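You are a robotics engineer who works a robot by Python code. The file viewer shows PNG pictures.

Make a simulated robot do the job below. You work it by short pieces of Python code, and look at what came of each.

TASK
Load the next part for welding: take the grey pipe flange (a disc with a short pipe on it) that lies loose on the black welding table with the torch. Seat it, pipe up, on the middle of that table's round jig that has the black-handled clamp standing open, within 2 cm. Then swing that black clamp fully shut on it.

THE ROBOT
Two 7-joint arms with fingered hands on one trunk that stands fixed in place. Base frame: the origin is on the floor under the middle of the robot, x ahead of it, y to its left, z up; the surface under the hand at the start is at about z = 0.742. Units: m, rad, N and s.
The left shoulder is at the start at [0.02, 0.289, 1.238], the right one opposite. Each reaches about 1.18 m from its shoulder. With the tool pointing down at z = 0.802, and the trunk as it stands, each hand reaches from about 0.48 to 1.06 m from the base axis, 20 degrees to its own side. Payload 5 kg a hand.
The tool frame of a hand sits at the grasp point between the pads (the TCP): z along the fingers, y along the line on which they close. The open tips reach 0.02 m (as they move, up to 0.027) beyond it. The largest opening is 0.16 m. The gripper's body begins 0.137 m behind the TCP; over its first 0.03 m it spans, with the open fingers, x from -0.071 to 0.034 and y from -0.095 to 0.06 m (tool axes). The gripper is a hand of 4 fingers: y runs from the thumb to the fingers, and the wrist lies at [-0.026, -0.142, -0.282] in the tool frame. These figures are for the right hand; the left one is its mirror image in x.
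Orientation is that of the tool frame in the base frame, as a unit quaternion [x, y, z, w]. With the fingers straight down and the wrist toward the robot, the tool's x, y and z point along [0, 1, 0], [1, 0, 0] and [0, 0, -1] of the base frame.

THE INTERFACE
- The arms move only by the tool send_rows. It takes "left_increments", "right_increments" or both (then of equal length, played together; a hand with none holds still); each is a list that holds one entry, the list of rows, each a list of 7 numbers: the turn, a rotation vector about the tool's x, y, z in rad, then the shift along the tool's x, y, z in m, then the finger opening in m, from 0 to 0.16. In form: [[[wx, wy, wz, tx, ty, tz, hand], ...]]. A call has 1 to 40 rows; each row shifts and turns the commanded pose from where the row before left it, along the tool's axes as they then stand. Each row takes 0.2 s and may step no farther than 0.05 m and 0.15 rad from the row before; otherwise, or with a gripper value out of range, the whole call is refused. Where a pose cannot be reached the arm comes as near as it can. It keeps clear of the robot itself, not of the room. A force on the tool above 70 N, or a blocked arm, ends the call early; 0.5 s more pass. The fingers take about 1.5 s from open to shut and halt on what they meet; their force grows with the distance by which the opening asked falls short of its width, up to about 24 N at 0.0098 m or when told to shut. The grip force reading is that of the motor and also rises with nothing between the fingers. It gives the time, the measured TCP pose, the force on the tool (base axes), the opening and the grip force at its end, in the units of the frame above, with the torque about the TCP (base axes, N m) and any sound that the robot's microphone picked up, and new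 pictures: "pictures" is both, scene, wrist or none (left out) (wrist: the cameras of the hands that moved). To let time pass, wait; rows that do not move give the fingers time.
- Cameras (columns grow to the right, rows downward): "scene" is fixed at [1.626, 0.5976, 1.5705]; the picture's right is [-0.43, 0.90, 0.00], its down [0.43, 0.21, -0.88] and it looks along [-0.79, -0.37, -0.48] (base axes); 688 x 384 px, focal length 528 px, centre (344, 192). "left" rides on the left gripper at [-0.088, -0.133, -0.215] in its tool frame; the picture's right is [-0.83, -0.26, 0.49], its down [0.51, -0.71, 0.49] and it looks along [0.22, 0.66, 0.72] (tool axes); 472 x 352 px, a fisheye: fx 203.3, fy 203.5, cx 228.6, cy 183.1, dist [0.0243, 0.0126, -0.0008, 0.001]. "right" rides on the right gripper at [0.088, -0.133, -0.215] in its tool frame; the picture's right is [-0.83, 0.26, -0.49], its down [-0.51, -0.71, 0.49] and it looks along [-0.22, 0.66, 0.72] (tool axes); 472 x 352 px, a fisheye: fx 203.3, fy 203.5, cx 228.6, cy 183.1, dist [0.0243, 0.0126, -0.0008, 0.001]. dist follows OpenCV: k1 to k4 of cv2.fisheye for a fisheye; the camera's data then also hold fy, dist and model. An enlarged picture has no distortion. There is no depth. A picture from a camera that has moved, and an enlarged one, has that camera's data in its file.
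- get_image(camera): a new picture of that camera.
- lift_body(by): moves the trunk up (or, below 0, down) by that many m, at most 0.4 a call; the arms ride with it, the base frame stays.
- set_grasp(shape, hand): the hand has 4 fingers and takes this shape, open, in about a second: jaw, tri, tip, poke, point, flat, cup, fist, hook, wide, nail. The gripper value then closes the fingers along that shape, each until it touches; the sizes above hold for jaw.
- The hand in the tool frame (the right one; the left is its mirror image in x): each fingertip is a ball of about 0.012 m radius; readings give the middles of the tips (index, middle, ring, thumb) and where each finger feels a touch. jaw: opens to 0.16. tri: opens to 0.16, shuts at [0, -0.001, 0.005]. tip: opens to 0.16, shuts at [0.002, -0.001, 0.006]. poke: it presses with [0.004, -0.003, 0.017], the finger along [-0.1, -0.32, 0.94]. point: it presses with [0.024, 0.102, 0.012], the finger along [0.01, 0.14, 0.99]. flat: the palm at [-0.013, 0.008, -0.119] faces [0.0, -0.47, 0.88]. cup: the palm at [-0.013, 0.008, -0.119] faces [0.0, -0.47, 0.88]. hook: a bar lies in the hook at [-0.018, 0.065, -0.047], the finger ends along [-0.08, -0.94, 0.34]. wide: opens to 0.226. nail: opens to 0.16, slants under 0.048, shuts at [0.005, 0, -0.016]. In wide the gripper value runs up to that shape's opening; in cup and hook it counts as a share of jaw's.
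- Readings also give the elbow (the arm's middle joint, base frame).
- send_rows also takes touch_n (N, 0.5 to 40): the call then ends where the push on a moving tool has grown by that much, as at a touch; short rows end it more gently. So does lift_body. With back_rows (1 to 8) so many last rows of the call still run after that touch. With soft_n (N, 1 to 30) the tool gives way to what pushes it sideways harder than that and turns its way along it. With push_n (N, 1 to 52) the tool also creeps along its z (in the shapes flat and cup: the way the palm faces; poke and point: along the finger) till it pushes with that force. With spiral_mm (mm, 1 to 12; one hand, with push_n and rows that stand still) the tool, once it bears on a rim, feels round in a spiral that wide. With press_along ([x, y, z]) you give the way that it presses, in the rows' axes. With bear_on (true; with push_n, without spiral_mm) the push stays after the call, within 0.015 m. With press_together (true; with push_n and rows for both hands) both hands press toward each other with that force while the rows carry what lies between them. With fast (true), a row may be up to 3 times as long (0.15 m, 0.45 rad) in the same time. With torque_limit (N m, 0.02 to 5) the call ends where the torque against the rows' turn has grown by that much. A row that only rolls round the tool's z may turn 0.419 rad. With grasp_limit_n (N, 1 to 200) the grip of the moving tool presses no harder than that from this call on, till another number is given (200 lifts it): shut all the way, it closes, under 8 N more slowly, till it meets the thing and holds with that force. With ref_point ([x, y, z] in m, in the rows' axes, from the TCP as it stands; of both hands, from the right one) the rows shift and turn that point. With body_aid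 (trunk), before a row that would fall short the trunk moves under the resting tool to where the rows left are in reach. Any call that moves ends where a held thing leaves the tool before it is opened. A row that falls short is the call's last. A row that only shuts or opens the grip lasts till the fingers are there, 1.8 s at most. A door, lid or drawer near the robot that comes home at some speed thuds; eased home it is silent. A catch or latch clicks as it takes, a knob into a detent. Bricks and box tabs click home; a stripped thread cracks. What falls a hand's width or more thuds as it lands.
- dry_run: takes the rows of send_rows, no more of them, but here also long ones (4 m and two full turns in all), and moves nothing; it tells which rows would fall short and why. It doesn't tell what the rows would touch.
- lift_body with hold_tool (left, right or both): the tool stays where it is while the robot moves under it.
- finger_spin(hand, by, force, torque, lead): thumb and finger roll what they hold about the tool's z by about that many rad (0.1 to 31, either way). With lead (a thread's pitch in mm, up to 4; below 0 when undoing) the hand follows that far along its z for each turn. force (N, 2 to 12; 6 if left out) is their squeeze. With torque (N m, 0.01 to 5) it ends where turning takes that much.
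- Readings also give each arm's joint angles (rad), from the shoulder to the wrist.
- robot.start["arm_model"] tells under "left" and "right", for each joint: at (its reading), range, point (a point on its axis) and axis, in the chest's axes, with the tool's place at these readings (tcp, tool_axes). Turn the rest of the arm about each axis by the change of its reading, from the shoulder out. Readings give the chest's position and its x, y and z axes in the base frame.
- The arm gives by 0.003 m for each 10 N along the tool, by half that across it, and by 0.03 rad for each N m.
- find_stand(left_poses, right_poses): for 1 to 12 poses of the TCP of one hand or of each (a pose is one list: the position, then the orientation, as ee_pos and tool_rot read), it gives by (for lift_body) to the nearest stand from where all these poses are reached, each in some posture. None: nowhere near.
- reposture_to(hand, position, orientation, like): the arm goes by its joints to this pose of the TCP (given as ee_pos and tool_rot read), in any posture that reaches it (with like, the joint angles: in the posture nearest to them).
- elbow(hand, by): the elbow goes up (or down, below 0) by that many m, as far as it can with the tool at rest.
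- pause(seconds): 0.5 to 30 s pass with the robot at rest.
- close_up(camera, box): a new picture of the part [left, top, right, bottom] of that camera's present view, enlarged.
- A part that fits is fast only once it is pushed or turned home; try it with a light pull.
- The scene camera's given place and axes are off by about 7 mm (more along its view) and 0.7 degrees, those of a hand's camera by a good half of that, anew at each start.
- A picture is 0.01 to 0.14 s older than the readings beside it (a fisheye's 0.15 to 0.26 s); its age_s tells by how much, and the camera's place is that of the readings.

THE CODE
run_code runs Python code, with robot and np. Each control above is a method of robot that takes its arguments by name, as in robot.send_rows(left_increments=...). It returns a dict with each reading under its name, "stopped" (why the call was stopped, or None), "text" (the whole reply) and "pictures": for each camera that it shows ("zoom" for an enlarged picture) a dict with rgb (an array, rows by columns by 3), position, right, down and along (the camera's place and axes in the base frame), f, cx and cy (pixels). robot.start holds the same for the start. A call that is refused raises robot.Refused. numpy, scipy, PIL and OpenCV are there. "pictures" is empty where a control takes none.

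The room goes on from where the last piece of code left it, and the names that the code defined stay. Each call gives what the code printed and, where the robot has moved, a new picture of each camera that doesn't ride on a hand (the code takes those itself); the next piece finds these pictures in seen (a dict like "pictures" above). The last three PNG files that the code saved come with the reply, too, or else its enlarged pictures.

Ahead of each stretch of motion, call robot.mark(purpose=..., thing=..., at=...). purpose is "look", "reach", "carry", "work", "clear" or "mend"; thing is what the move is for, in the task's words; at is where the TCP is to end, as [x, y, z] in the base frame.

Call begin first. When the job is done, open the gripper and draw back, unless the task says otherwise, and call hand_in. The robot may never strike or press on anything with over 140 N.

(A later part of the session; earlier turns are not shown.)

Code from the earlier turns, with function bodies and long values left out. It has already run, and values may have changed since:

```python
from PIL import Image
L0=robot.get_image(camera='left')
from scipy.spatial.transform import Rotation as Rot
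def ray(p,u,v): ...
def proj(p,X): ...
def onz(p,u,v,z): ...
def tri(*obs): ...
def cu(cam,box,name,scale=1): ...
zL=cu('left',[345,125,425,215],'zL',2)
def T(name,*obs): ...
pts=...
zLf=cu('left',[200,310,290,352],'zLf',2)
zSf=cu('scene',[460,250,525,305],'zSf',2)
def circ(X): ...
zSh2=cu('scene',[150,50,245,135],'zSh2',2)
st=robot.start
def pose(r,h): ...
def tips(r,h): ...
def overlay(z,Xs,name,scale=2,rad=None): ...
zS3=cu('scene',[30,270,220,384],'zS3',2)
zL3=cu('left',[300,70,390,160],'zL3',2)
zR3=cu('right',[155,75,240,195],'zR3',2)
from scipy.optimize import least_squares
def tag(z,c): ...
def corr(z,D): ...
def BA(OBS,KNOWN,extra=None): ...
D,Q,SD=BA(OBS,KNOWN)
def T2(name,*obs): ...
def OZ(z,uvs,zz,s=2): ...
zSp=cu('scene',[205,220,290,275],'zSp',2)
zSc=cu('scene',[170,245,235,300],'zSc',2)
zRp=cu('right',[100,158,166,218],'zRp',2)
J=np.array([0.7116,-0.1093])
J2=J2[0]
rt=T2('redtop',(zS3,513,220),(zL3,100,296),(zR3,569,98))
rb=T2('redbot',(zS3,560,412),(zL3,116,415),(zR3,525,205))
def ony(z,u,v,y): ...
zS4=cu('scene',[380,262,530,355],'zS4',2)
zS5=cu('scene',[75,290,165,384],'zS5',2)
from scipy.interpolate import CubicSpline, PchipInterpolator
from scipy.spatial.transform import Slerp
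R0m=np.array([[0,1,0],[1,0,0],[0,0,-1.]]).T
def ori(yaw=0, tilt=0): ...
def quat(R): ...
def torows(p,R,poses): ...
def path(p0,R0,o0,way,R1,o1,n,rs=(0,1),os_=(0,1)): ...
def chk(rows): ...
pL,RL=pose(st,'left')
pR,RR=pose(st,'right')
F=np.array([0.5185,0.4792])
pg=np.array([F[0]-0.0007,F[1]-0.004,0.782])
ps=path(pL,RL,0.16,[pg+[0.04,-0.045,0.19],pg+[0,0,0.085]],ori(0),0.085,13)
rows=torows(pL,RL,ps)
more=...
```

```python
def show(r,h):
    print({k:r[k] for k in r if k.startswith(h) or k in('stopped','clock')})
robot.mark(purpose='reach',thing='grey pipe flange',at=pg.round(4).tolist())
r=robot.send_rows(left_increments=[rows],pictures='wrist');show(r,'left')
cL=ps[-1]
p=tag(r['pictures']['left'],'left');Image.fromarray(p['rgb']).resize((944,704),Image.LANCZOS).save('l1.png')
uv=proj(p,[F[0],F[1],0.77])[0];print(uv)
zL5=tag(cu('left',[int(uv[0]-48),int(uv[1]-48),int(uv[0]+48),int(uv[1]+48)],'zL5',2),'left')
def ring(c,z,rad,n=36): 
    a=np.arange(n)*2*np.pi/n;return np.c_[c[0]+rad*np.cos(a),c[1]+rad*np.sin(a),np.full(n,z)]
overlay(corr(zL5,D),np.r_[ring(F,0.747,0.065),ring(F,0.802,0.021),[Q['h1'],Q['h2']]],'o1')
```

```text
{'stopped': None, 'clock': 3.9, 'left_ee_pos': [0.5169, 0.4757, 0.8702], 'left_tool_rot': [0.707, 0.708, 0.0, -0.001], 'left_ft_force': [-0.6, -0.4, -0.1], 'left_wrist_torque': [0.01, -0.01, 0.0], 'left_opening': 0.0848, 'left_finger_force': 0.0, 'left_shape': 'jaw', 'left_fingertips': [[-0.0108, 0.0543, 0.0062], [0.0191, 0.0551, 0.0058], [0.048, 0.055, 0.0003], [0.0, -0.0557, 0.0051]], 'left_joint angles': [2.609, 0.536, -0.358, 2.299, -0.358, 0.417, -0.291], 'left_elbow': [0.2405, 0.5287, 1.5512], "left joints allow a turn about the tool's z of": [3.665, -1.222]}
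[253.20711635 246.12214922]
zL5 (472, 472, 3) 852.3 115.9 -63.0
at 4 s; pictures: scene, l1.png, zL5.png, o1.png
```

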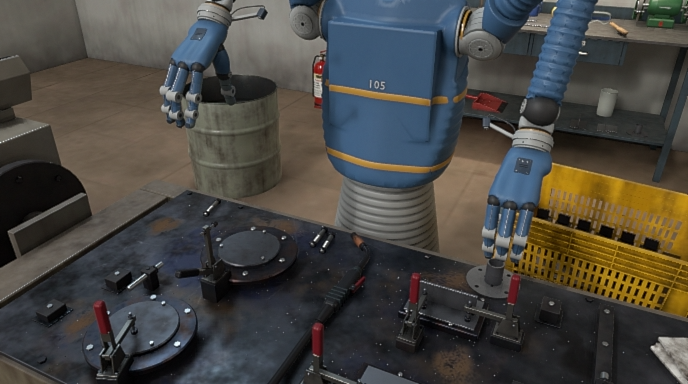

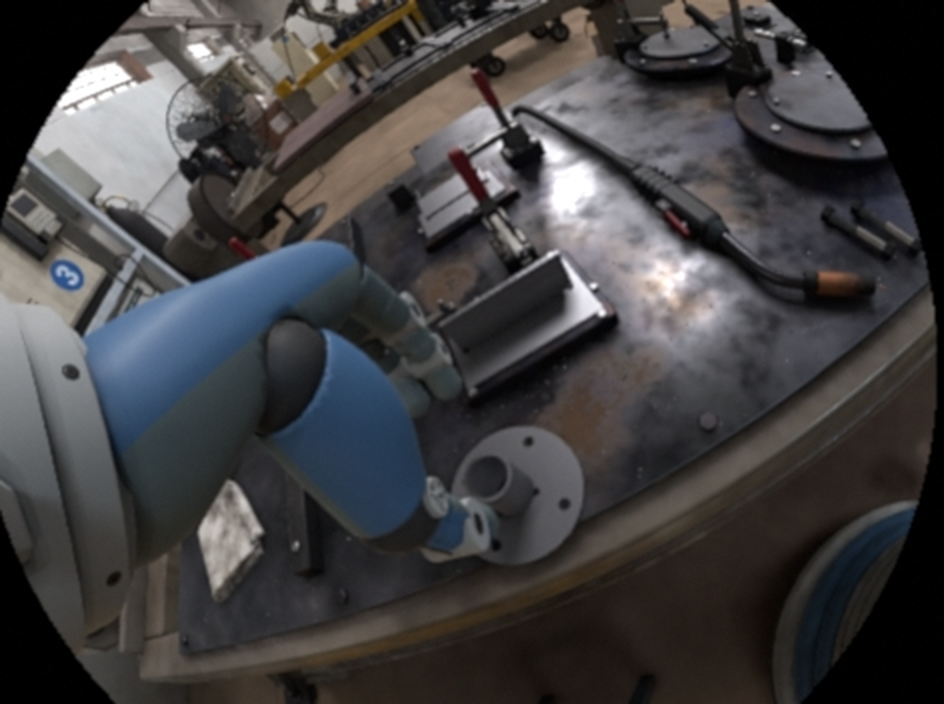

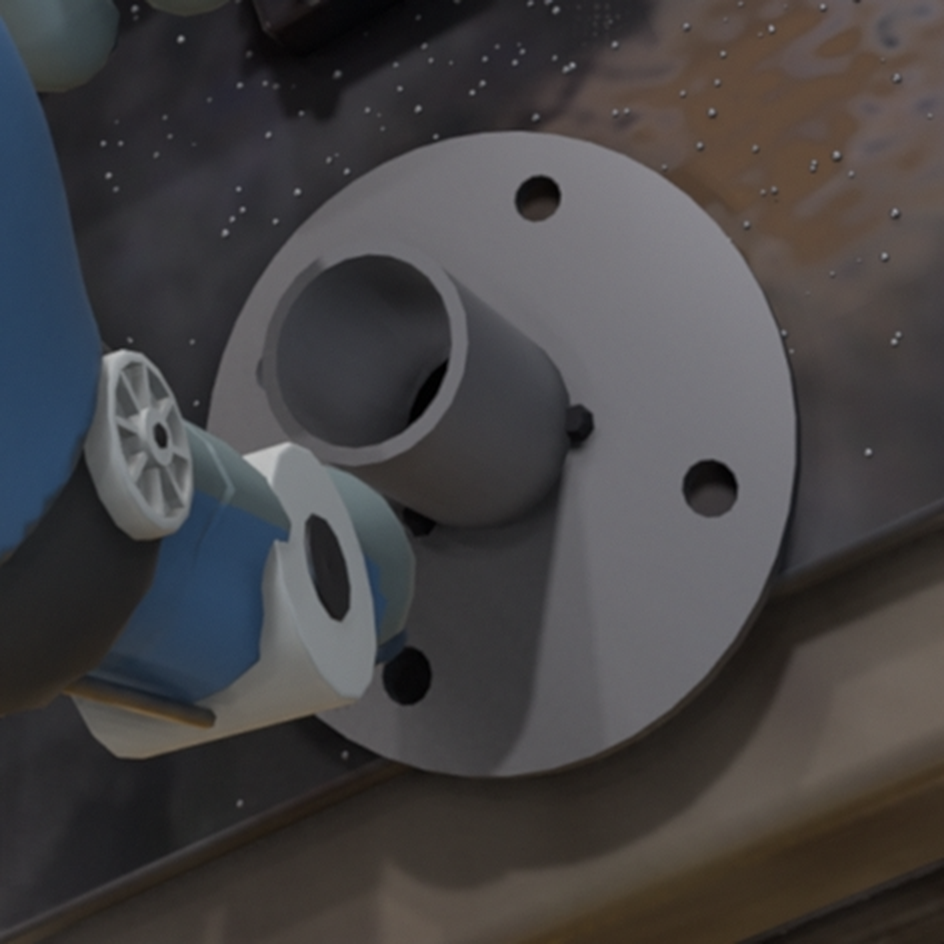

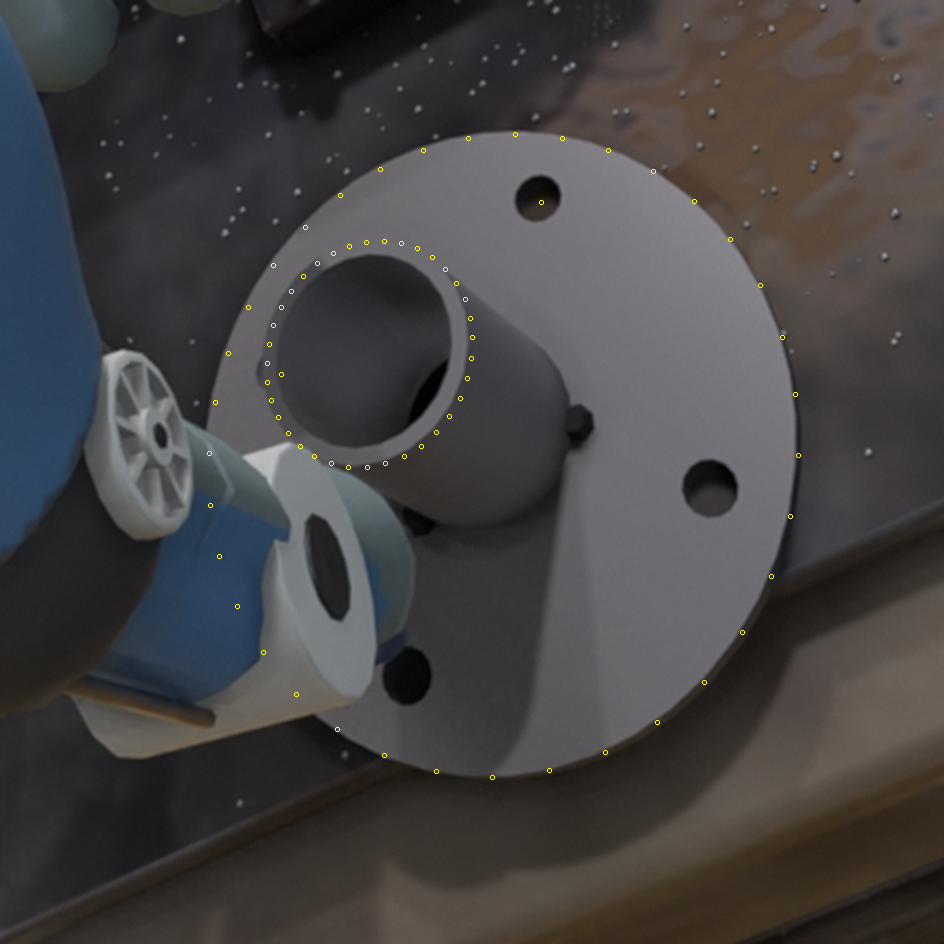

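```python
ps=path(cL[0],cL[1],0.085,[pg+[0.0005,0,-0.001]],ori(0),0.062,6,os_=(0.4,1))
ps+=[(ps[-1][0],ps[-1][1],0.0)]
rows=torows(cL[0],cL[1],ps);chk(rows)
r=robot.send_rows(left_increments=[rows],pictures='wrist');show(r,'left');print(r['text'])
cL=ps[-1];rg=r
p=tag(r['pictures']['left'],'left')
uv=proj(p,[F[0],F[1],0.76])[0];print(uv)
zL6=tag(cu('left',[int(uv[0]-58),int(uv[1]-58),int(uv[0]+58),int(uv[1]+58)],'zL6',2),'left')
overlay(corr(zL6,D),np.r_[ring(F,0.747,0.065),ring(F,0.802,0.021),[Q['h1'],Q['h2']]],'o1')
zS6=tag(cu('scene',[450,225,535,305],'zS6',2),'scene')
```

```text
rows 7 max step 0.0177 max turn 0.0
{'stopped': None, 'clock': 7.1, 'left_ee_pos': [0.517, 0.4762, 0.7823], 'left_tool_rot': [0.707, 0.708, -0.001, -0.001], 'left_ft_force': [-1.6, 0.4, 0.0], 'left_wrist_torque': [-0.01, -0.07, 0.02], 'left_opening': 0.0327, 'left_finger_force': 17.4, 'left_shape': 'jaw', 'left_fingertips': [[-0.0115, 0.0266, 0.0064], [0.0188, 0.0262, 0.0067], [0.0495, 0.0208, 0.0008], [0.0004, -0.0321, 0.0034]], 'left_touch': [[-0.006, 0.0173, 0.0065], [0.0144, 0.0171, 0.0059], None, [0.0004, -0.0209, 0.0045]], 'left_joint angles': [2.361, 0.6, -0.278, 2.229, -0.367, 0.571, -0.316], 'left_elbow': [0.3007, 0.5502, 1.4723], "left joints allow a turn about the tool's z of": [3.665, -6.283]}
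clock: 7.1
left_ee_pos: [0.517, 0.4762, 0.7823]
left_tool_rot: [0.707, 0.708, -0.001, -0.001]
left_ft_force: [-1.6, 0.4, 0.0]
left_wrist_torque: [-0.01, -0.07, 0.02]
left_opening: 0.0327
left_finger_force: 17.4
left_shape: jaw
left_fingertips: [[-0.0115, 0.0266, 0.0064], [0.0188, 0.0262, 0.0067], [0.0495, 0.0208, 0.0008], [0.0004, -0.0321, 0.0034]]
left_touch: [[-0.006, 0.0173, 0.0065], [0.0144, 0.0171, 0.0059], -, [0.0004, -0.0209, 0.0045]]
left_joint angles: [2.361, 0.6, -0.278, 2.229, -0.367, 0.571, -0.316]
left_elbow: [0.3007, 0.5502, 1.4723]
right_ee_pos: [0.5727, -0.3008, 1.088]
right_tool_rot: [0.707, 0.707, -0.001, 0.0]
right_ft_force: [-0.2, -0.5, 0.4]
right_wrist_torque: [0.02, 0.0, 0.0]
right_opening: 0.1596
right_finger_force: 0.0
right_shape: jaw
right_fingertips: [[0.011, 0.0908, 0.005], [-0.0192, 0.0921, 0.0062], [-0.0477, 0.0936, 0.0007], [0.0, -0.0929, 0.0032]]
right_joint angles: [2.958, 0.073, -0.066, 2.269, 0.04, -0.038, -0.138]
right_elbow: [0.1338, -0.3228, 1.6675]
left joints allow a turn about the tool's z of: [3.665, -6.283]
trunk travel left (down, up): [-0.24, 0.45]
chest position: [0.0076, 0.0016, 1.2376]
chest axes: [[1.0, 0.0, -0.0057], [0.0, 1.0, -0.0015], [0.0057, 0.0015, 1.0]]
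[231.99888769 232.02395234]
zL6 (472, 472, 3) 735.0 225.5 35.0
zS6 (384, 688, 3) 2532.1 -368.8 -158.4
at 7 s; pictures: scene, zL6.png, o1.png, zS6.png
```

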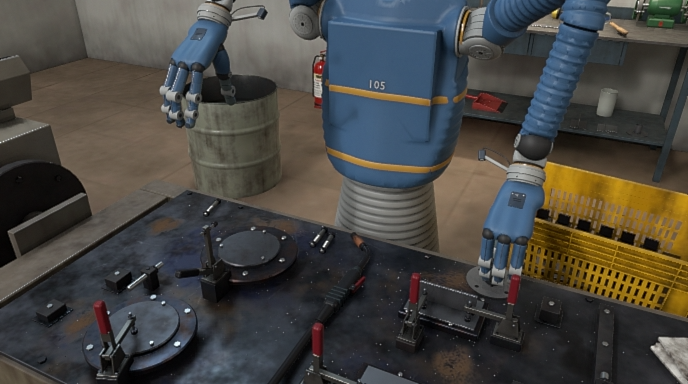

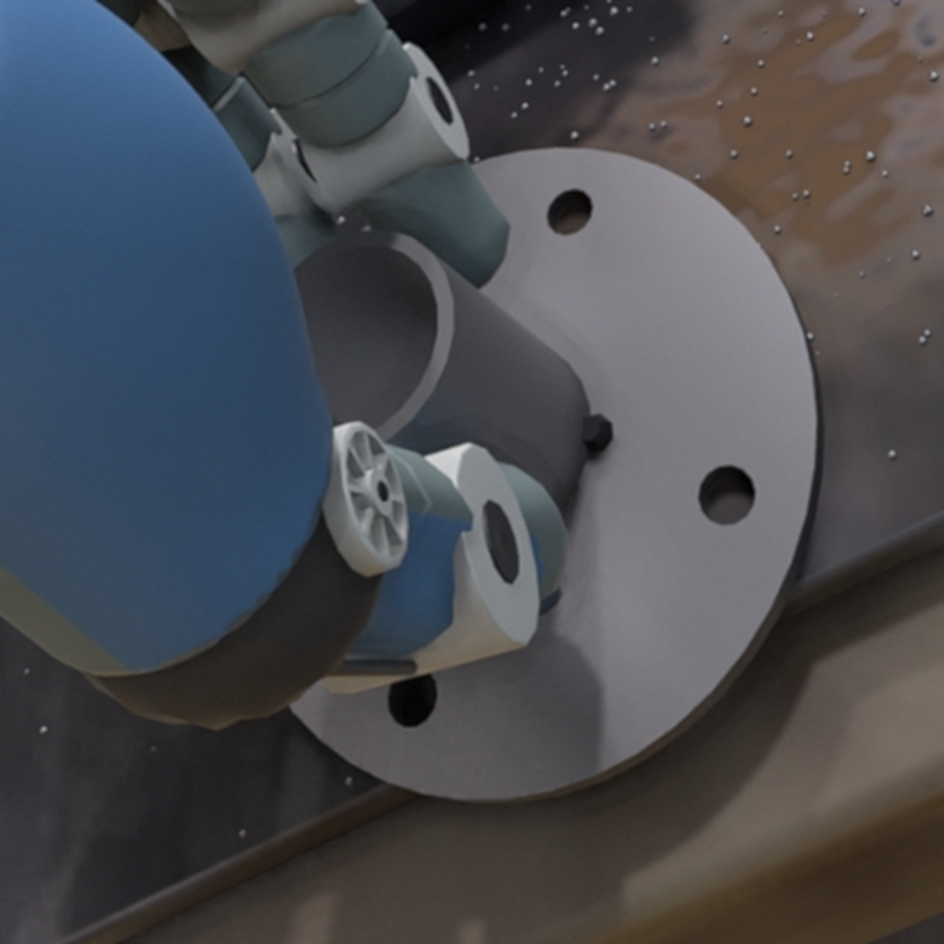

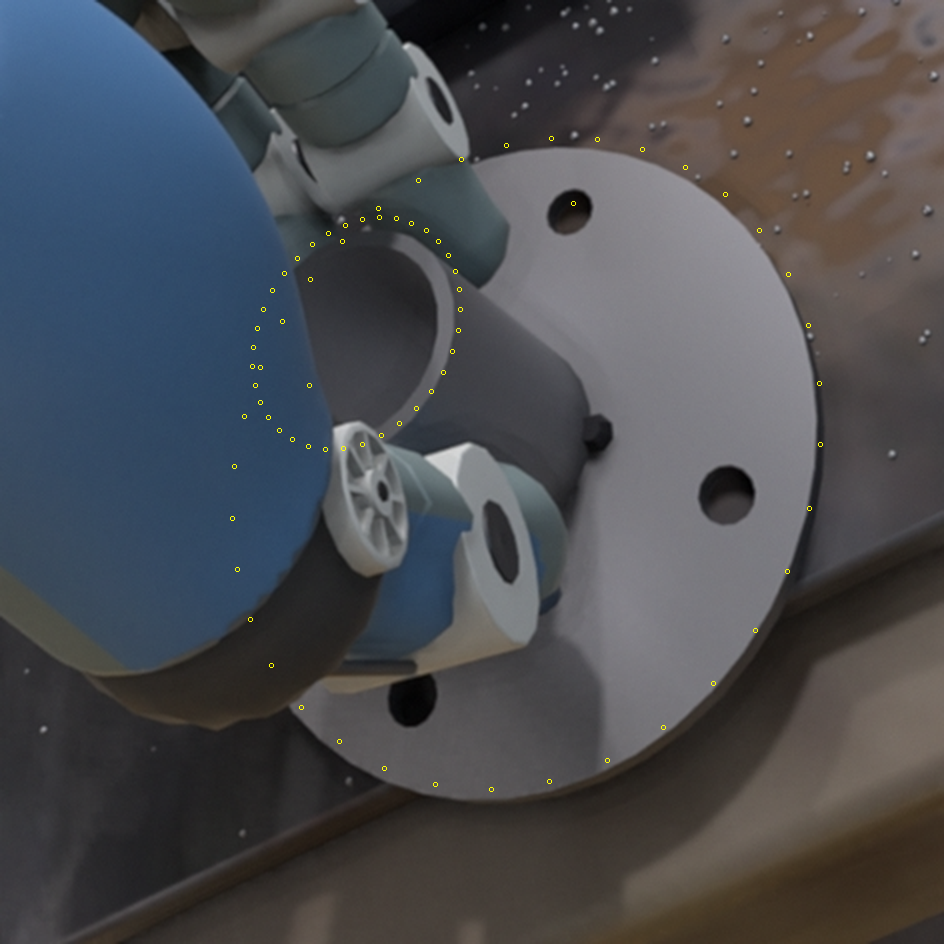

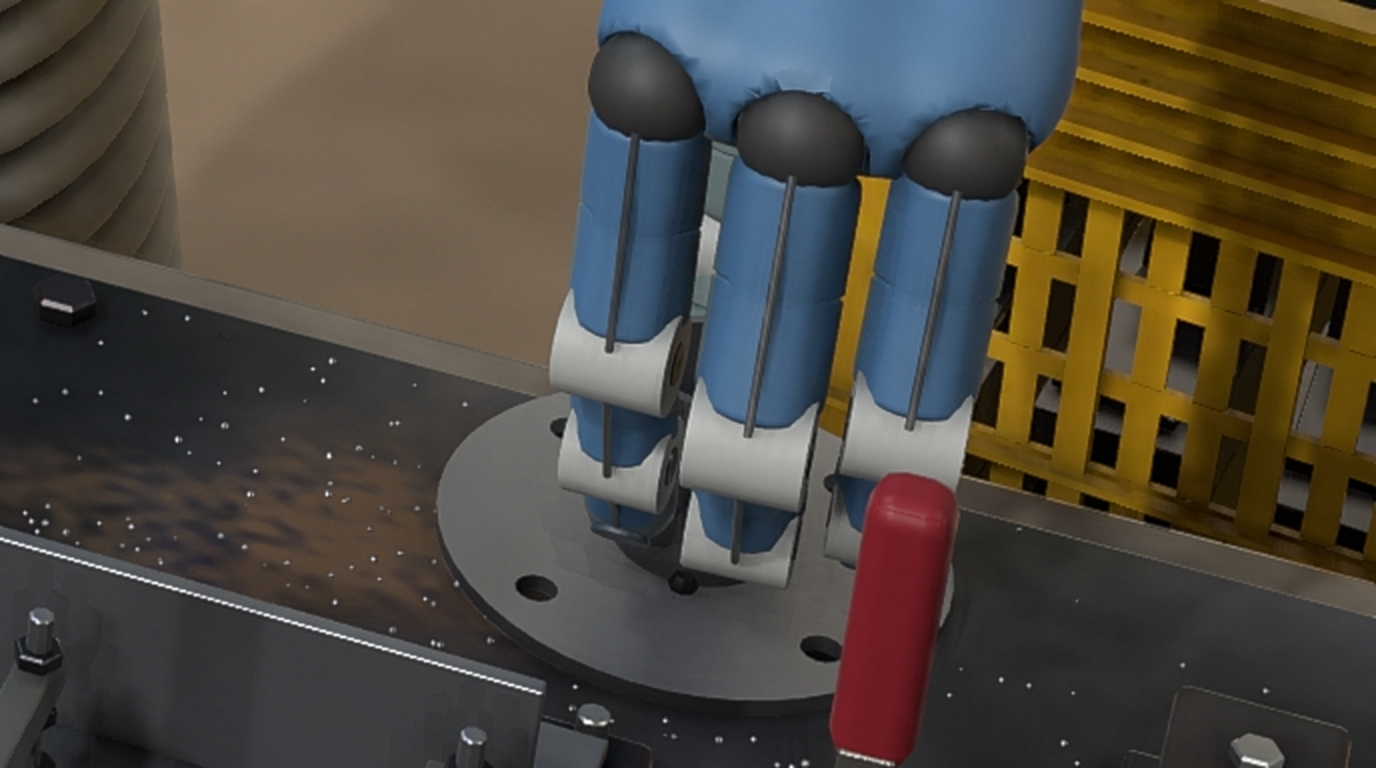

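```python
robot.mark(purpose='carry',thing='grey pipe flange',at=[0.712,-0.113,0.832])
ps=path(cL[0],cL[1],0,[cL[0]+[0,-0.002,0.03],cL[0]+[0.003,-0.02,0.075]],ori(0),0,6)
rows=torows(cL[0],cL[1],ps);chk(rows)
r=robot.send_rows(left_increments=[rows],pictures='wrist');show(r,'left')
cL=ps[-1]
p=tag(r['pictures']['left'],'left')
zL7=tag(cu('left',[173,174,289,290],'zL7',2),'left')
print(zL6['f'],zL6['cx'],zL6['cy'])
```

```text
rows 6 max step 0.0166 max turn 0.0
{'stopped': None, 'clock': 9.4, 'left_ee_pos': [0.5203, 0.4563, 0.8579], 'left_tool_rot': [0.707, 0.708, -0.001, -0.001], 'left_ft_force': [0.0, 0.0, -6.8], 'left_wrist_torque': [-0.06, 0.05, 0.01], 'left_opening': 0.0299, 'left_finger_force': 23.8, 'left_shape': 'jaw', 'left_fingertips': [[-0.012, 0.0272, 0.0072], [0.0188, 0.0262, 0.0067], [0.0495, 0.0208, 0.0008], [-0.0003, -0.0309, 0.0042]], 'left_touch': [[-0.0061, 0.0193, 0.007], [0.0155, 0.0181, 0.0062], None, [0.0017, -0.0215, 0.0057]], 'left_joint angles': [2.553, 0.503, -0.314, 2.311, -0.323, 0.468, -0.281], 'left_elbow': [0.2619, 0.5137, 1.5405], "left joints allow a turn about the tool's z of": [3.84, -1.222]}
zL7 (472, 472, 3) 735.0 225.5 35.0
735.0 225.5 35.0
at 9 s; pictures: scene, zL7.png
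```

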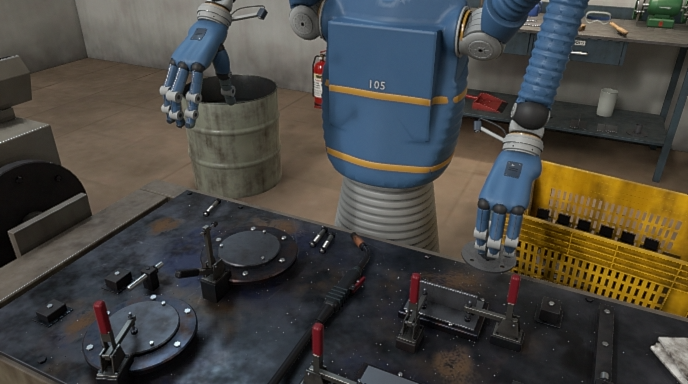

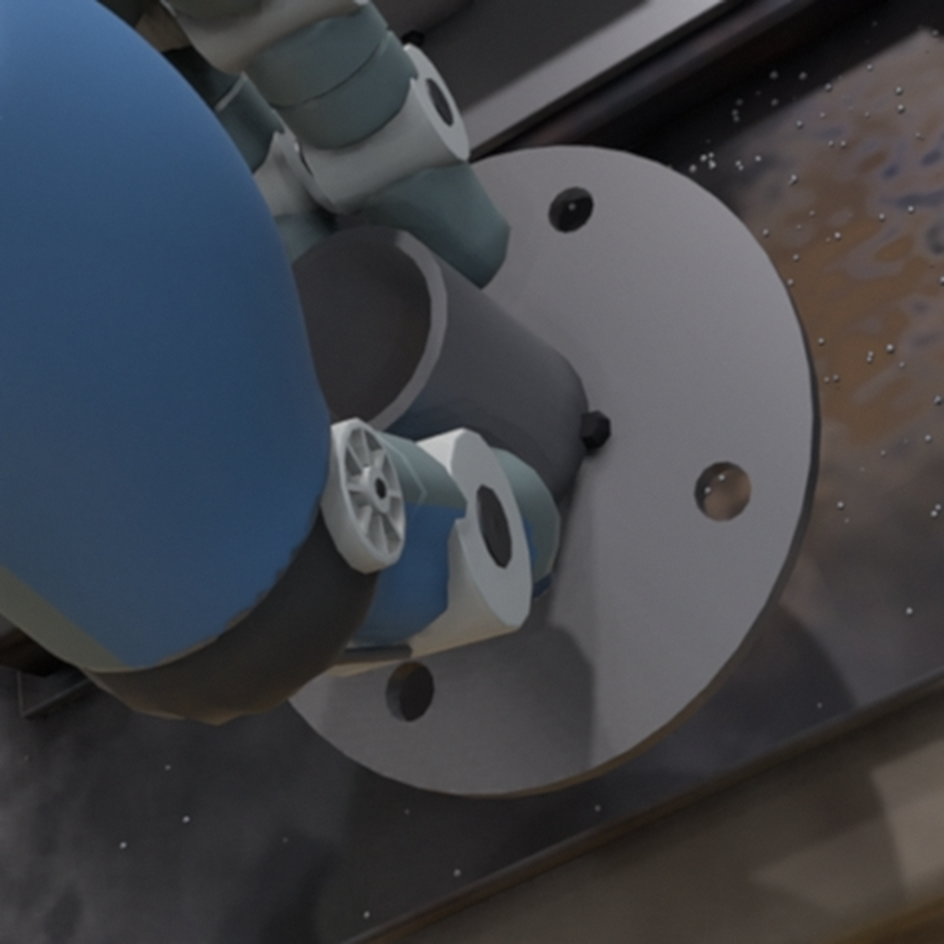

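```python
def fitfl(obs,c0,yaw0):
    # obs: list of (pic, holes{idx:(u,v)}, rim pts, top pts) in 2x px ; returns centre of disc top, R
    def res(x):
        c=x[:3];R=Rot.from_rotvec([x[3],x[4],0]).as_matrix()@Rot.from_euler('z',x[5]).as_matrix();n=R[:,2];out=[]
        for z,holes,rim,top in obs:
            q=corr(z,D)
            for i,uv in holes.items():
                a=i*np.pi/2;X=c+R@[0.05*np.cos(a),0.05*np.sin(a),0]
                dist=(X-q['position'])@q['along']
                out+=list((proj(q,X)[0]-np.array(uv)/2)*dist/q['f'])
            for ptsl,h,rad in((rim,0,0.0648),(top,0.055,0.021)):
                for uv in ptsl:
                    o,d=ray(q,uv[0]/2,uv[1]/2);cc=c+n*h;X=o+d*((cc-o)@n)/(d@n);out.append((np.linalg.norm(X-cc)-rad)*0.7)
        return np.array(out)*1000
    s=least_squares(res,np.r_[c0,0,0,yaw0],x_scale=[.001]*3+[.02]*3)
    print('centre',s.x[:3].round(4),'tilt rx,ry deg',np.degrees(s.x[3:5]).round(2),'yaw',np.degrees(s.x[5]).round(1),'rms mm',np.sqrt(np.mean(s.fun**2)).round(2))
    return s.x
x5=fitfl([(zL5,{0:(538,198),3:(710,488),2:(407,675)},[(515,131),(400,157),(290,240),(210,410),(640,162),(745,260),(795,420),(760,590),(640,730),(500,775),(380,755)],[(468,340),(440,262),(380,240),(265,360),(360,464),(440,420)])],[F[0],F[1],0.747],-0.68)
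x6=fitfl([(zL6,{0:(570,212),3:(727,495),2:(412,698)},[(560,148),(480,161),(680,178),(775,268),(816,410),(785,570),(680,715),(500,799),(380,777),(292,710)],[(454,315),(430,252),(380,231),(432,385),(390,438)])],[F[0],F[1],0.747],-0.68)
x7=fitfl([(zL7,{0:(571,209),3:(722,491),2:(410,691)},[(560,146),(480,159),(680,175),(775,268),(813,410),(780,570),(675,712),(490,794),(380,774),(290,703)],[(447,310),(425,250),(375,226),(425,380),(385,430)])],[F[0],F[1],0.82],-0.68)
for x,rr in((x6,rg),(x7,r)):
    p_,R_=pose(rr,'left');print((R_.T@(x[:3]-p_)).round(4))
```

```text
centre [0.5185 0.4792 0.7489] tilt rx,ry deg [0.02 0.06] yaw -39.1 rms mm 0.15
centre [0.5172 0.4808 0.7465] tilt rx,ry deg [-0.54  0.29] yaw -39.2 rms mm 0.17
centre [0.5222 0.462  0.8206] tilt rx,ry deg [-1.2   0.98] yaw -39.7 rms mm 0.15
[0.0046 0.0003 0.0358]
[0.0057 0.0021 0.0373]
at 9 s; pictures: none, as the robot has not moved
```

```python
p_,R_=pose(r,'left');cT=R_.T@(x7[:3]-p_)
Rt=Rot.from_rotvec([x7[3],x7[4],0]).as_matrix()
Rp=Rot.from_euler('z',-15,degrees=True).as_matrix()@Rt.T@cL[1]
pp=np.array([J[0],J[1],0.822])-Rp@cT;print(pp)
ps=path(cL[0],cL[1],0,[[0.545,0.33,0.89],[0.62,0.10,0.90],[0.69,-0.07,0.885],pp],Rp,0,22)
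rows=torows(cL[0],cL[1],ps);chk(rows)
r=robot.send_rows(left_increments=[rows],pictures='wrist');show(r,'left')
cL=ps[-1]
p=tag(r['pictures']['left'],'left');Image.fromarray(p['rgb']).resize((944,704),Image.LANCZOS).save('l1.png')
zL8=tag(cu('left',[173,164,309,300],'zL8',2),'left')
zS8=tag(cu('scene',[200,205,300,280],'zS8',2),'scene')
zR8=tag(cu('right',[95,145,175,225],'zR8',2),'right')
```

```text
[ 0.7073298  -0.11484405  0.85910899]
rows 22 max step 0.0357 max turn 0.015
{'stopped': None, 'clock': 15.2, 'left_ee_pos': [0.706, -0.1141, 0.8606], 'left_tool_rot': [0.795, 0.606, 0.01, 0.002], 'left_ft_force': [0.1, -0.5, -8.0], 'left_wrist_torque': [-0.03, -0.02, -0.01], 'left_opening': 0.0299, 'left_finger_force': 23.4, 'left_shape': 'jaw', 'left_fingertips': [[-0.0106, 0.0259, 0.007], [0.02, 0.0251, 0.0054], [0.0495, 0.0208, 0.0008], [-0.0003, -0.0309, 0.0042]], 'left_touch': [[-0.0071, 0.0195, 0.0067], [0.015, 0.0184, 0.0057], None, [0.0013, -0.0212, 0.0047]], 'left_joint angles': [2.239, -0.356, 0.438, 1.614, 1.283, 0.302, -1.148], 'left_elbow': [0.3647, 0.1178, 1.471], "left joints allow a turn about the tool's z of": [1.92, -1.396]}
zL8 (472, 472, 3) 606.7 189.4 60.6
zS8 (384, 688, 3) 2700.9 825.3 -66.6
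zR8 (472, 472, 3) 942.5 725.6 225.2
at 15 s; pictures: scene, zL8.png, zS8.png, zR8.png
```

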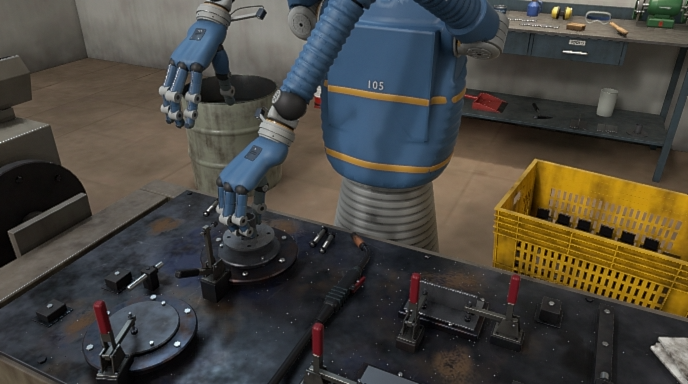

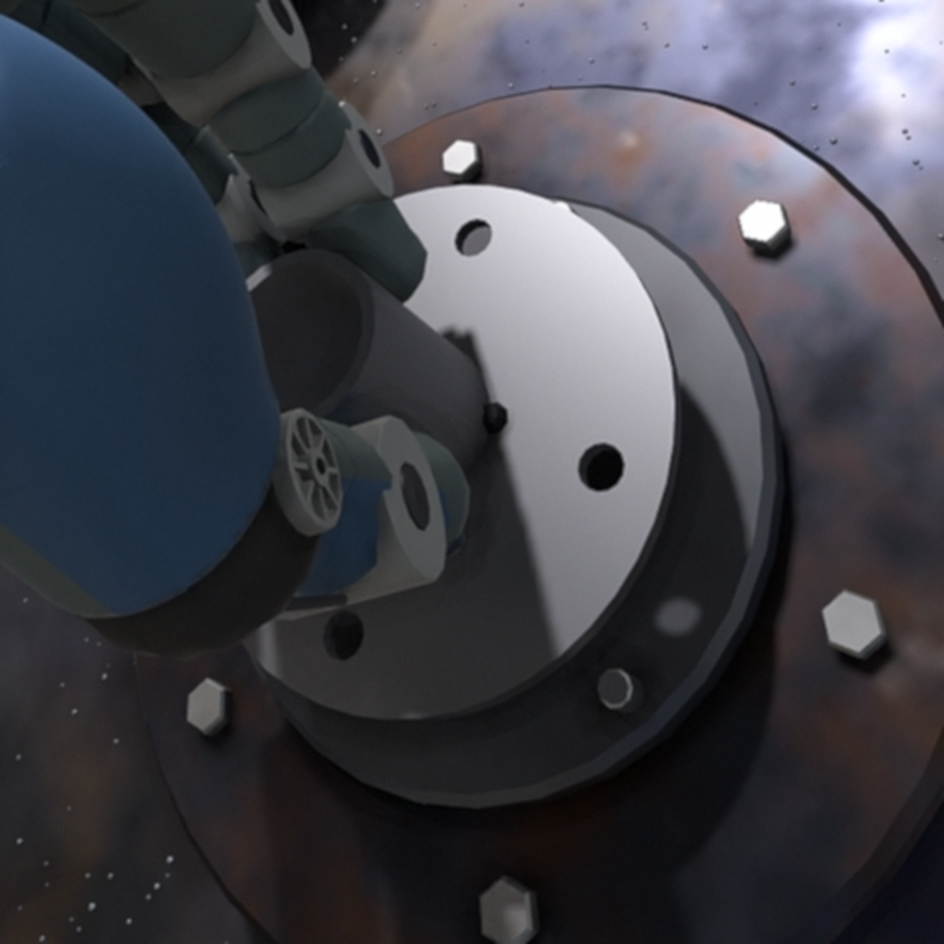

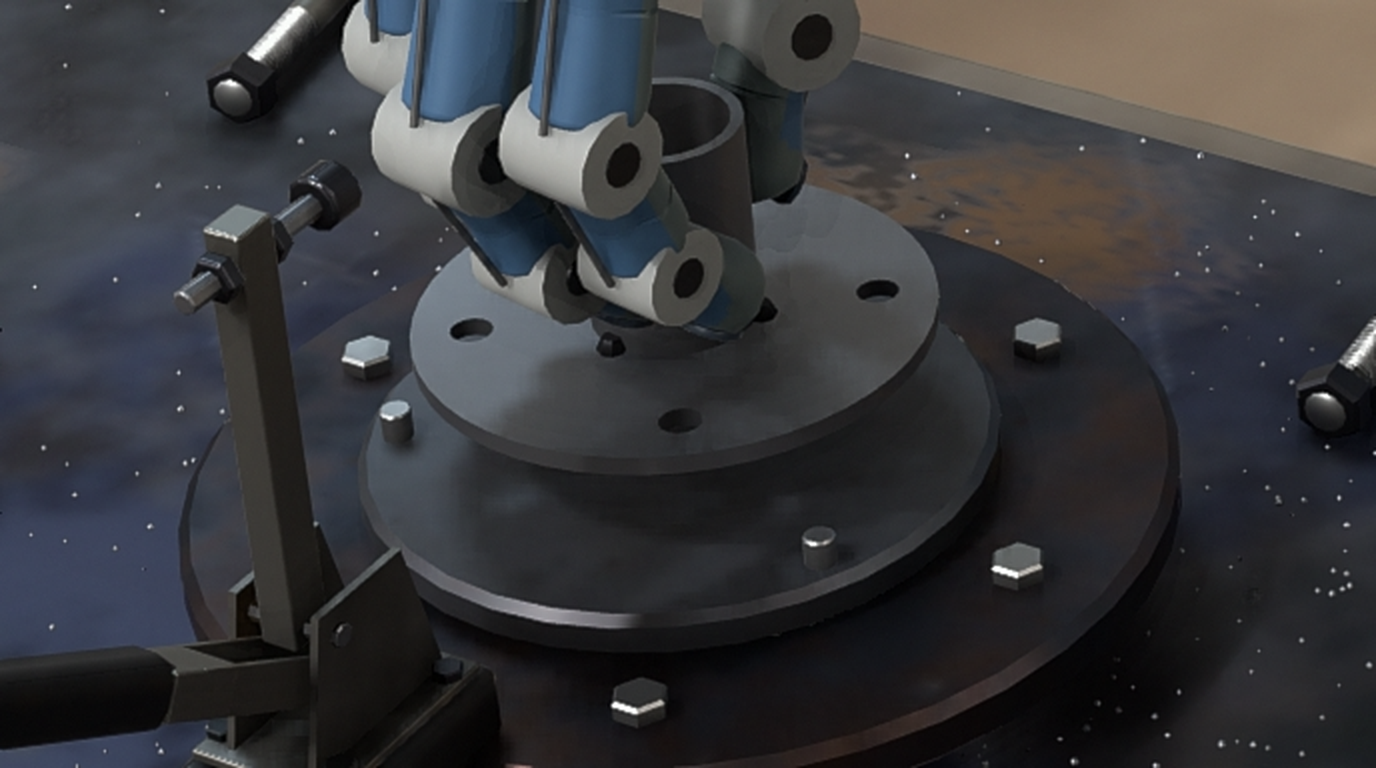

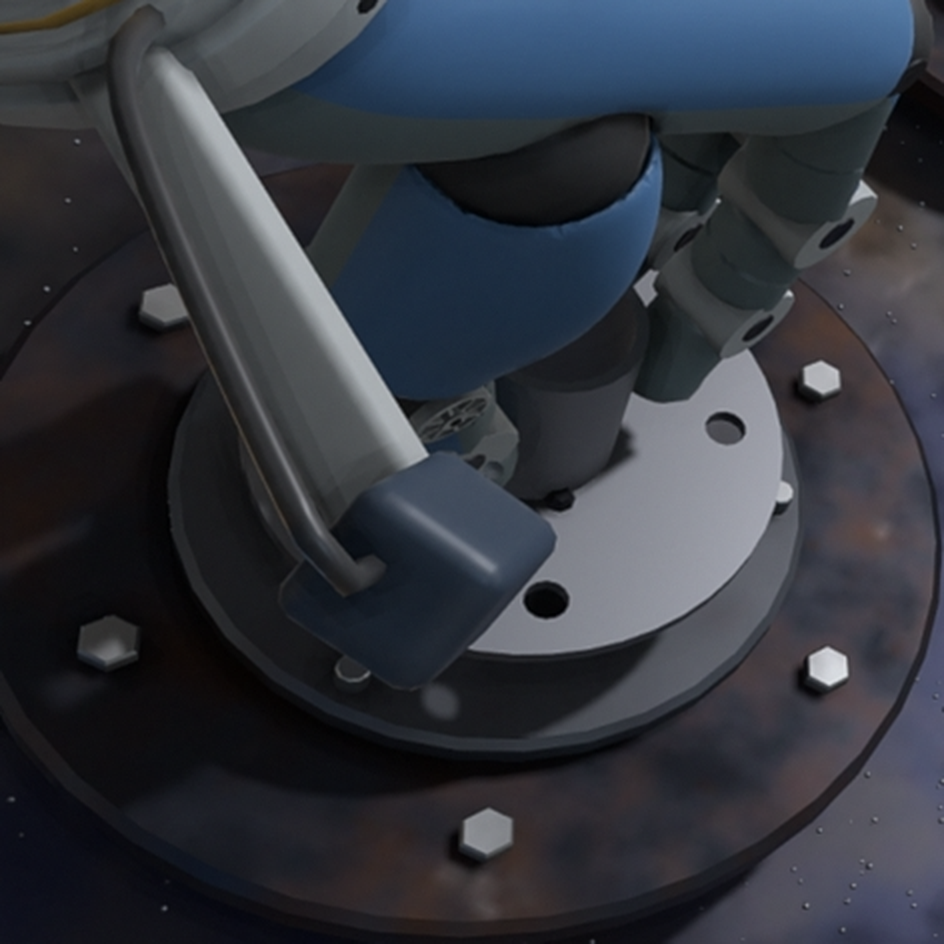

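```python
def register(z,ref):
    q=corr(z,D)
    def mk(x):
        M=np.stack([q['right'],q['down'],q['along']],1);M2=Rot.from_rotvec(x[3:]).as_matrix()@M
        w=dict(q);w['position']=q['position']+x[:3];w['right'],w['down'],w['along']=M2.T;return w
    def res(x):
        w=mk(x);o=list(x/np.array([.002]*3+[.003]*3))
        for k,uv in ref.items(): o+=list((proj(w,Q[k])[0]-np.array(uv)/2)/0.6)
        return o
    s=least_squares(res,np.zeros(6),x_scale=.001);w=mk(s.x);w['cam']='none'
    print('reg',s.x.round(4),'res px',np.abs(s.fun[6:]).max().round(2)*0.6);return w
D['none']=np.zeros(6)
wL=register(zL8,{'H3':(460,158),'H4':(763,224),'H5':(853,624),'H6':(507,912),'H2':(207,706),'C':(616,689)})
wS=register(zS8,{'H1':(639,694),'H2':(1017,558),'H6':(1037,332),'H4':(366,350),'A':(819,538),'B':(395,411)})
wR=register(zR8,{'H3':(820,379),'H4':(827,667),'H5':(487,832),'H6':(108,641)})
oL=(wL,{0:(474,237),3:(601,467),2:(343,635)},[(470,184),(400,197),(530,195),(600,235),(655,305),(675,400),(650,530),(580,637),(490,700),(400,718),(310,703),(255,662)],[])
oS=(wS,{0:(471,329),1:(679,420),2:(877,291)},[(411,330),(430,277),(445,400),(530,442),(640,458),(760,443),(870,390),(938,290),(910,230),(830,192)],[])
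oR=(wR,{0:(726,428),3:(546,600)},[(750,352),(775,400),(782,460),(745,565),(660,630),(560,654),(480,652)],[])
c0=[J[0],J[1],0.822]
for o in ([oL],[oS],[oR],[oL,oS,oR]): x8=fitfl(o,c0,-0.95)
print('offset',x8[:2]-J)
```

```text
reg [-0.0002 -0.001   0.0027  0.0009 -0.0007  0.0006] res px 0.702
reg [-0.0003 -0.0005 -0.      0.0004  0.0001  0.    ] res px 0.40800000000000003
reg [-0.0012  0.0003  0.0002  0.0004  0.0004 -0.0001] res px 0.438
centre [ 0.7083 -0.1107  0.8293] tilt rx,ry deg [ 0.9  -0.26] yaw -54.0 rms mm 0.19
centre [ 0.7067 -0.1108  0.8255] tilt rx,ry deg [-0.1 -0.6] yaw -54.2 rms mm 0.41
centre [ 0.7034 -0.1128  0.8393] tilt rx,ry deg [3.02 0.93] yaw -53.8 rms mm 0.12
centre [ 0.7089 -0.1104  0.8271] tilt rx,ry deg [-0.21 -0.59] yaw -53.9 rms mm 0.64
offset [-0.00274191 -0.00113694]
at 15 s; pictures: none, as the robot has not moved
```

```python
def flpts(x,n=72):
    R=Rot.from_rotvec([x[3],x[4],0]).as_matrix()@Rot.from_euler('z',x[5]).as_matrix()
    return x[:3]+np.r_[ring([0,0],0,0.0648,n),ring([0,0],0,0.05,4)]@R.T
zS9=tag(cu('scene',[212,222,286,262],'zS9',2),'scene')
def same(z,w):
    q=dict(z)
    for k in('position','right','down','along','cam'): q[k]=w[k]
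    return q
allp=np.r_[flpts(x8),[Q[k] for k in('A','B','C','H1','H2','H3','H4','H5','H6')]]
overlay(same(zS9,wS),allp,'o1');overlay(wL,allp,'o2');overlay(wR,allp,'o3')
```

```text
zS9 (384, 688, 3) 4904.5 1227.2 -272.9
at 15 s; pictures: o1.png, o2.png, o3.png
```

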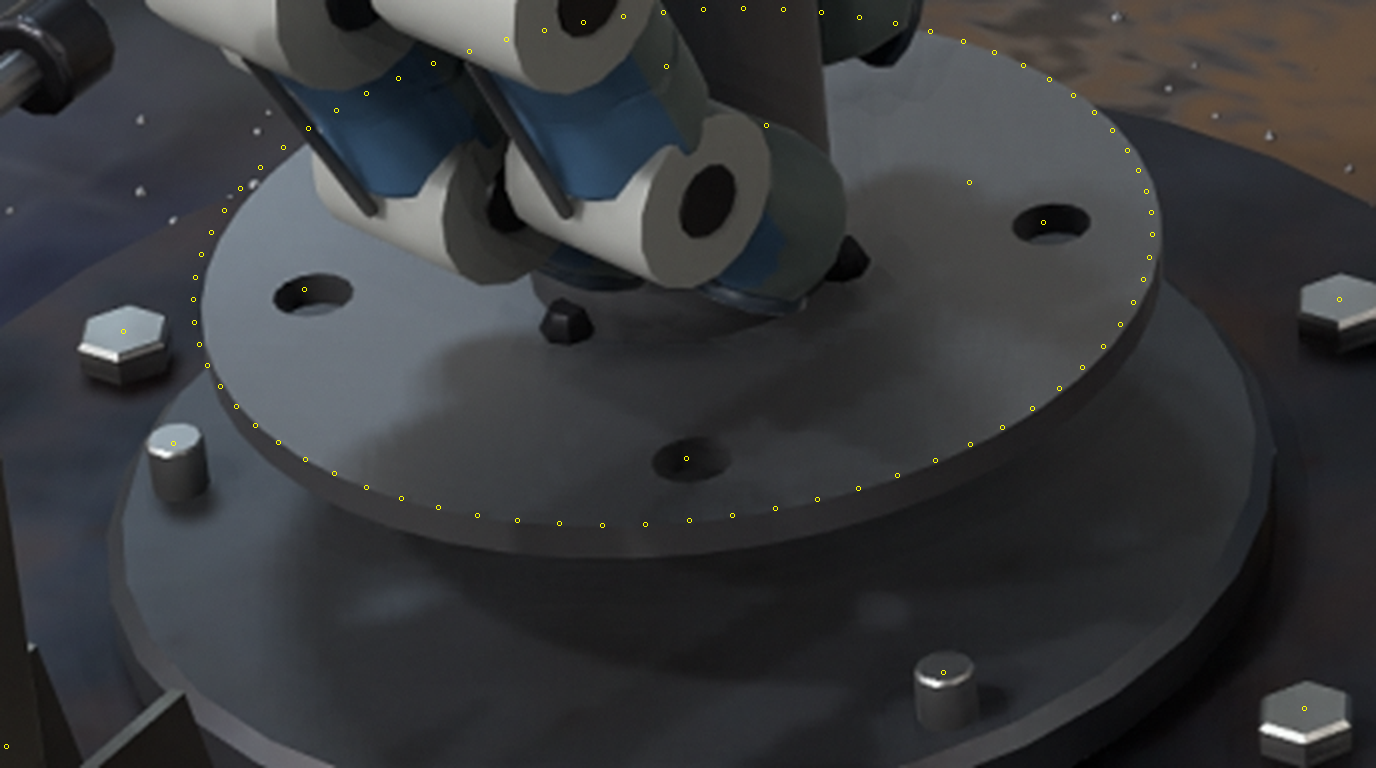

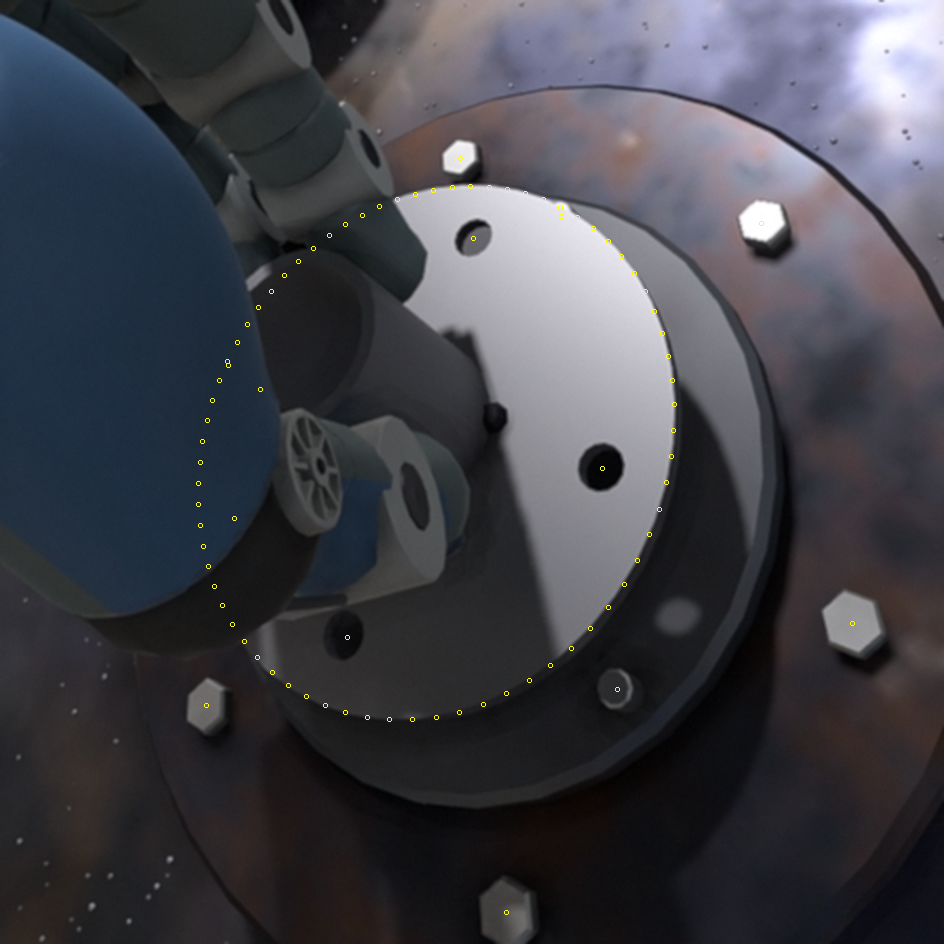

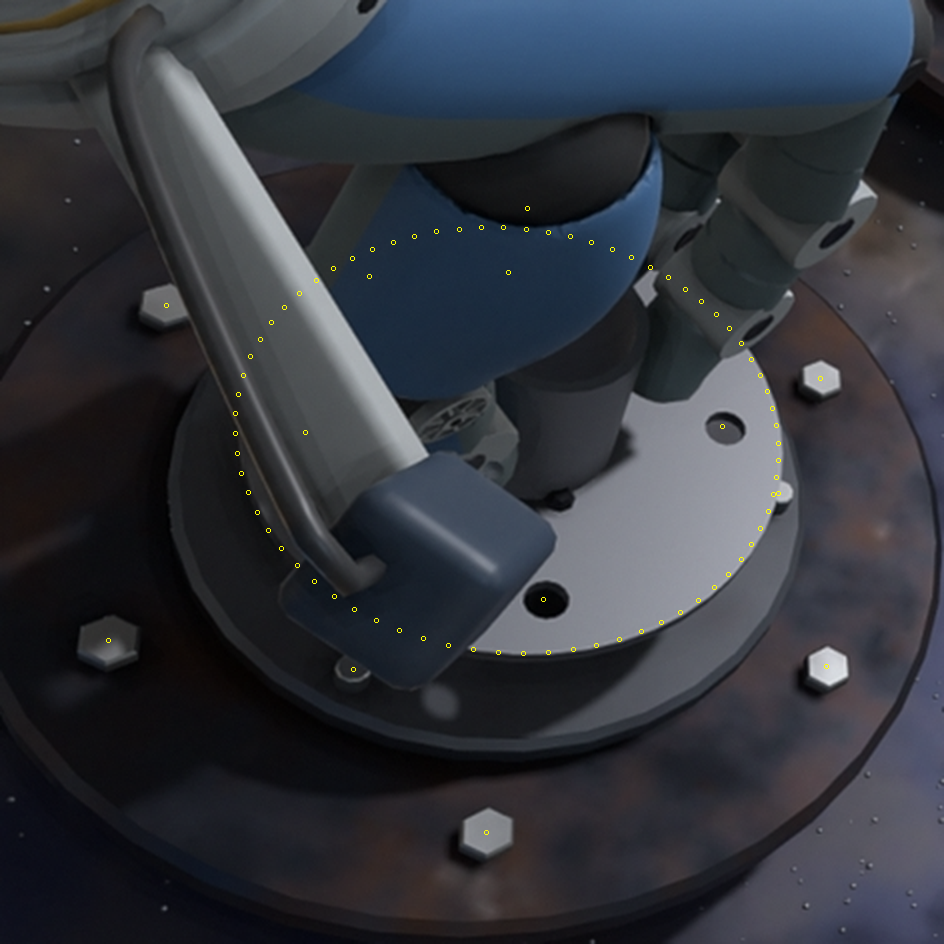

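```python
Rn=Rot.from_rotvec(np.radians([0,0.5,0])).as_matrix()@cL[1]
pn=cL[0]+cL[1]@cT+[0.0032,0.001,-0.017]-Rn@cT
ps=path(cL[0],cL[1],0,[pn],Rn,0,4)
rows=torows(cL[0],cL[1],ps);chk(rows)
r=robot.send_rows(left_increments=[rows]);show(r,'left')
cL=ps[-1]
zL8=tag(cu('left',[163,160,303,300],'zL8',2),'left')
zS9=tag(cu('scene',[212,226,286,268],'zS9',2),'scene')
zR8=tag(cu('right',[95,145,175,225],'zR8',2),'right')
```

```text
rows 4 max step 0.0054 max turn 0.003
{'stopped': None, 'clock': 16.4, 'left_ee_pos': [0.7093, -0.113, 0.8446], 'left_tool_rot': [0.794, 0.608, 0.008, -0.002], 'left_ft_force': [0.0, 0.5, -7.1], 'left_wrist_torque': [-0.05, 0.02, 0.0], 'left_opening': 0.0299, 'left_finger_force': 23.9, 'left_shape': 'jaw', 'left_fingertips': [[-0.0106, 0.0259, 0.007], [0.02, 0.0251, 0.0054], [0.0495, 0.0208, 0.0008], [-0.0003, -0.0309, 0.0042]], 'left_touch': [[-0.0068, 0.0187, 0.0076], [0.0152, 0.0185, 0.0057], None, [0.0022, -0.0203, 0.0053]], 'left_joint angles': [2.152, -0.272, 0.515, 1.587, 1.272, 0.407, -1.246], 'left_elbow': [0.3925, 0.1525, 1.4451], "left joints allow a turn about the tool's z of": [1.92, -1.396]}
zL8 (472, 472, 3) 590.1 219.8 73.0
zS9 (384, 688, 3) 4823.0 1212.6 -310.9
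zR8 (472, 472, 3) 942.5 725.6 225.2
at 16 s; pictures: scene, zL8.png, zS9.png, zR8.png
```

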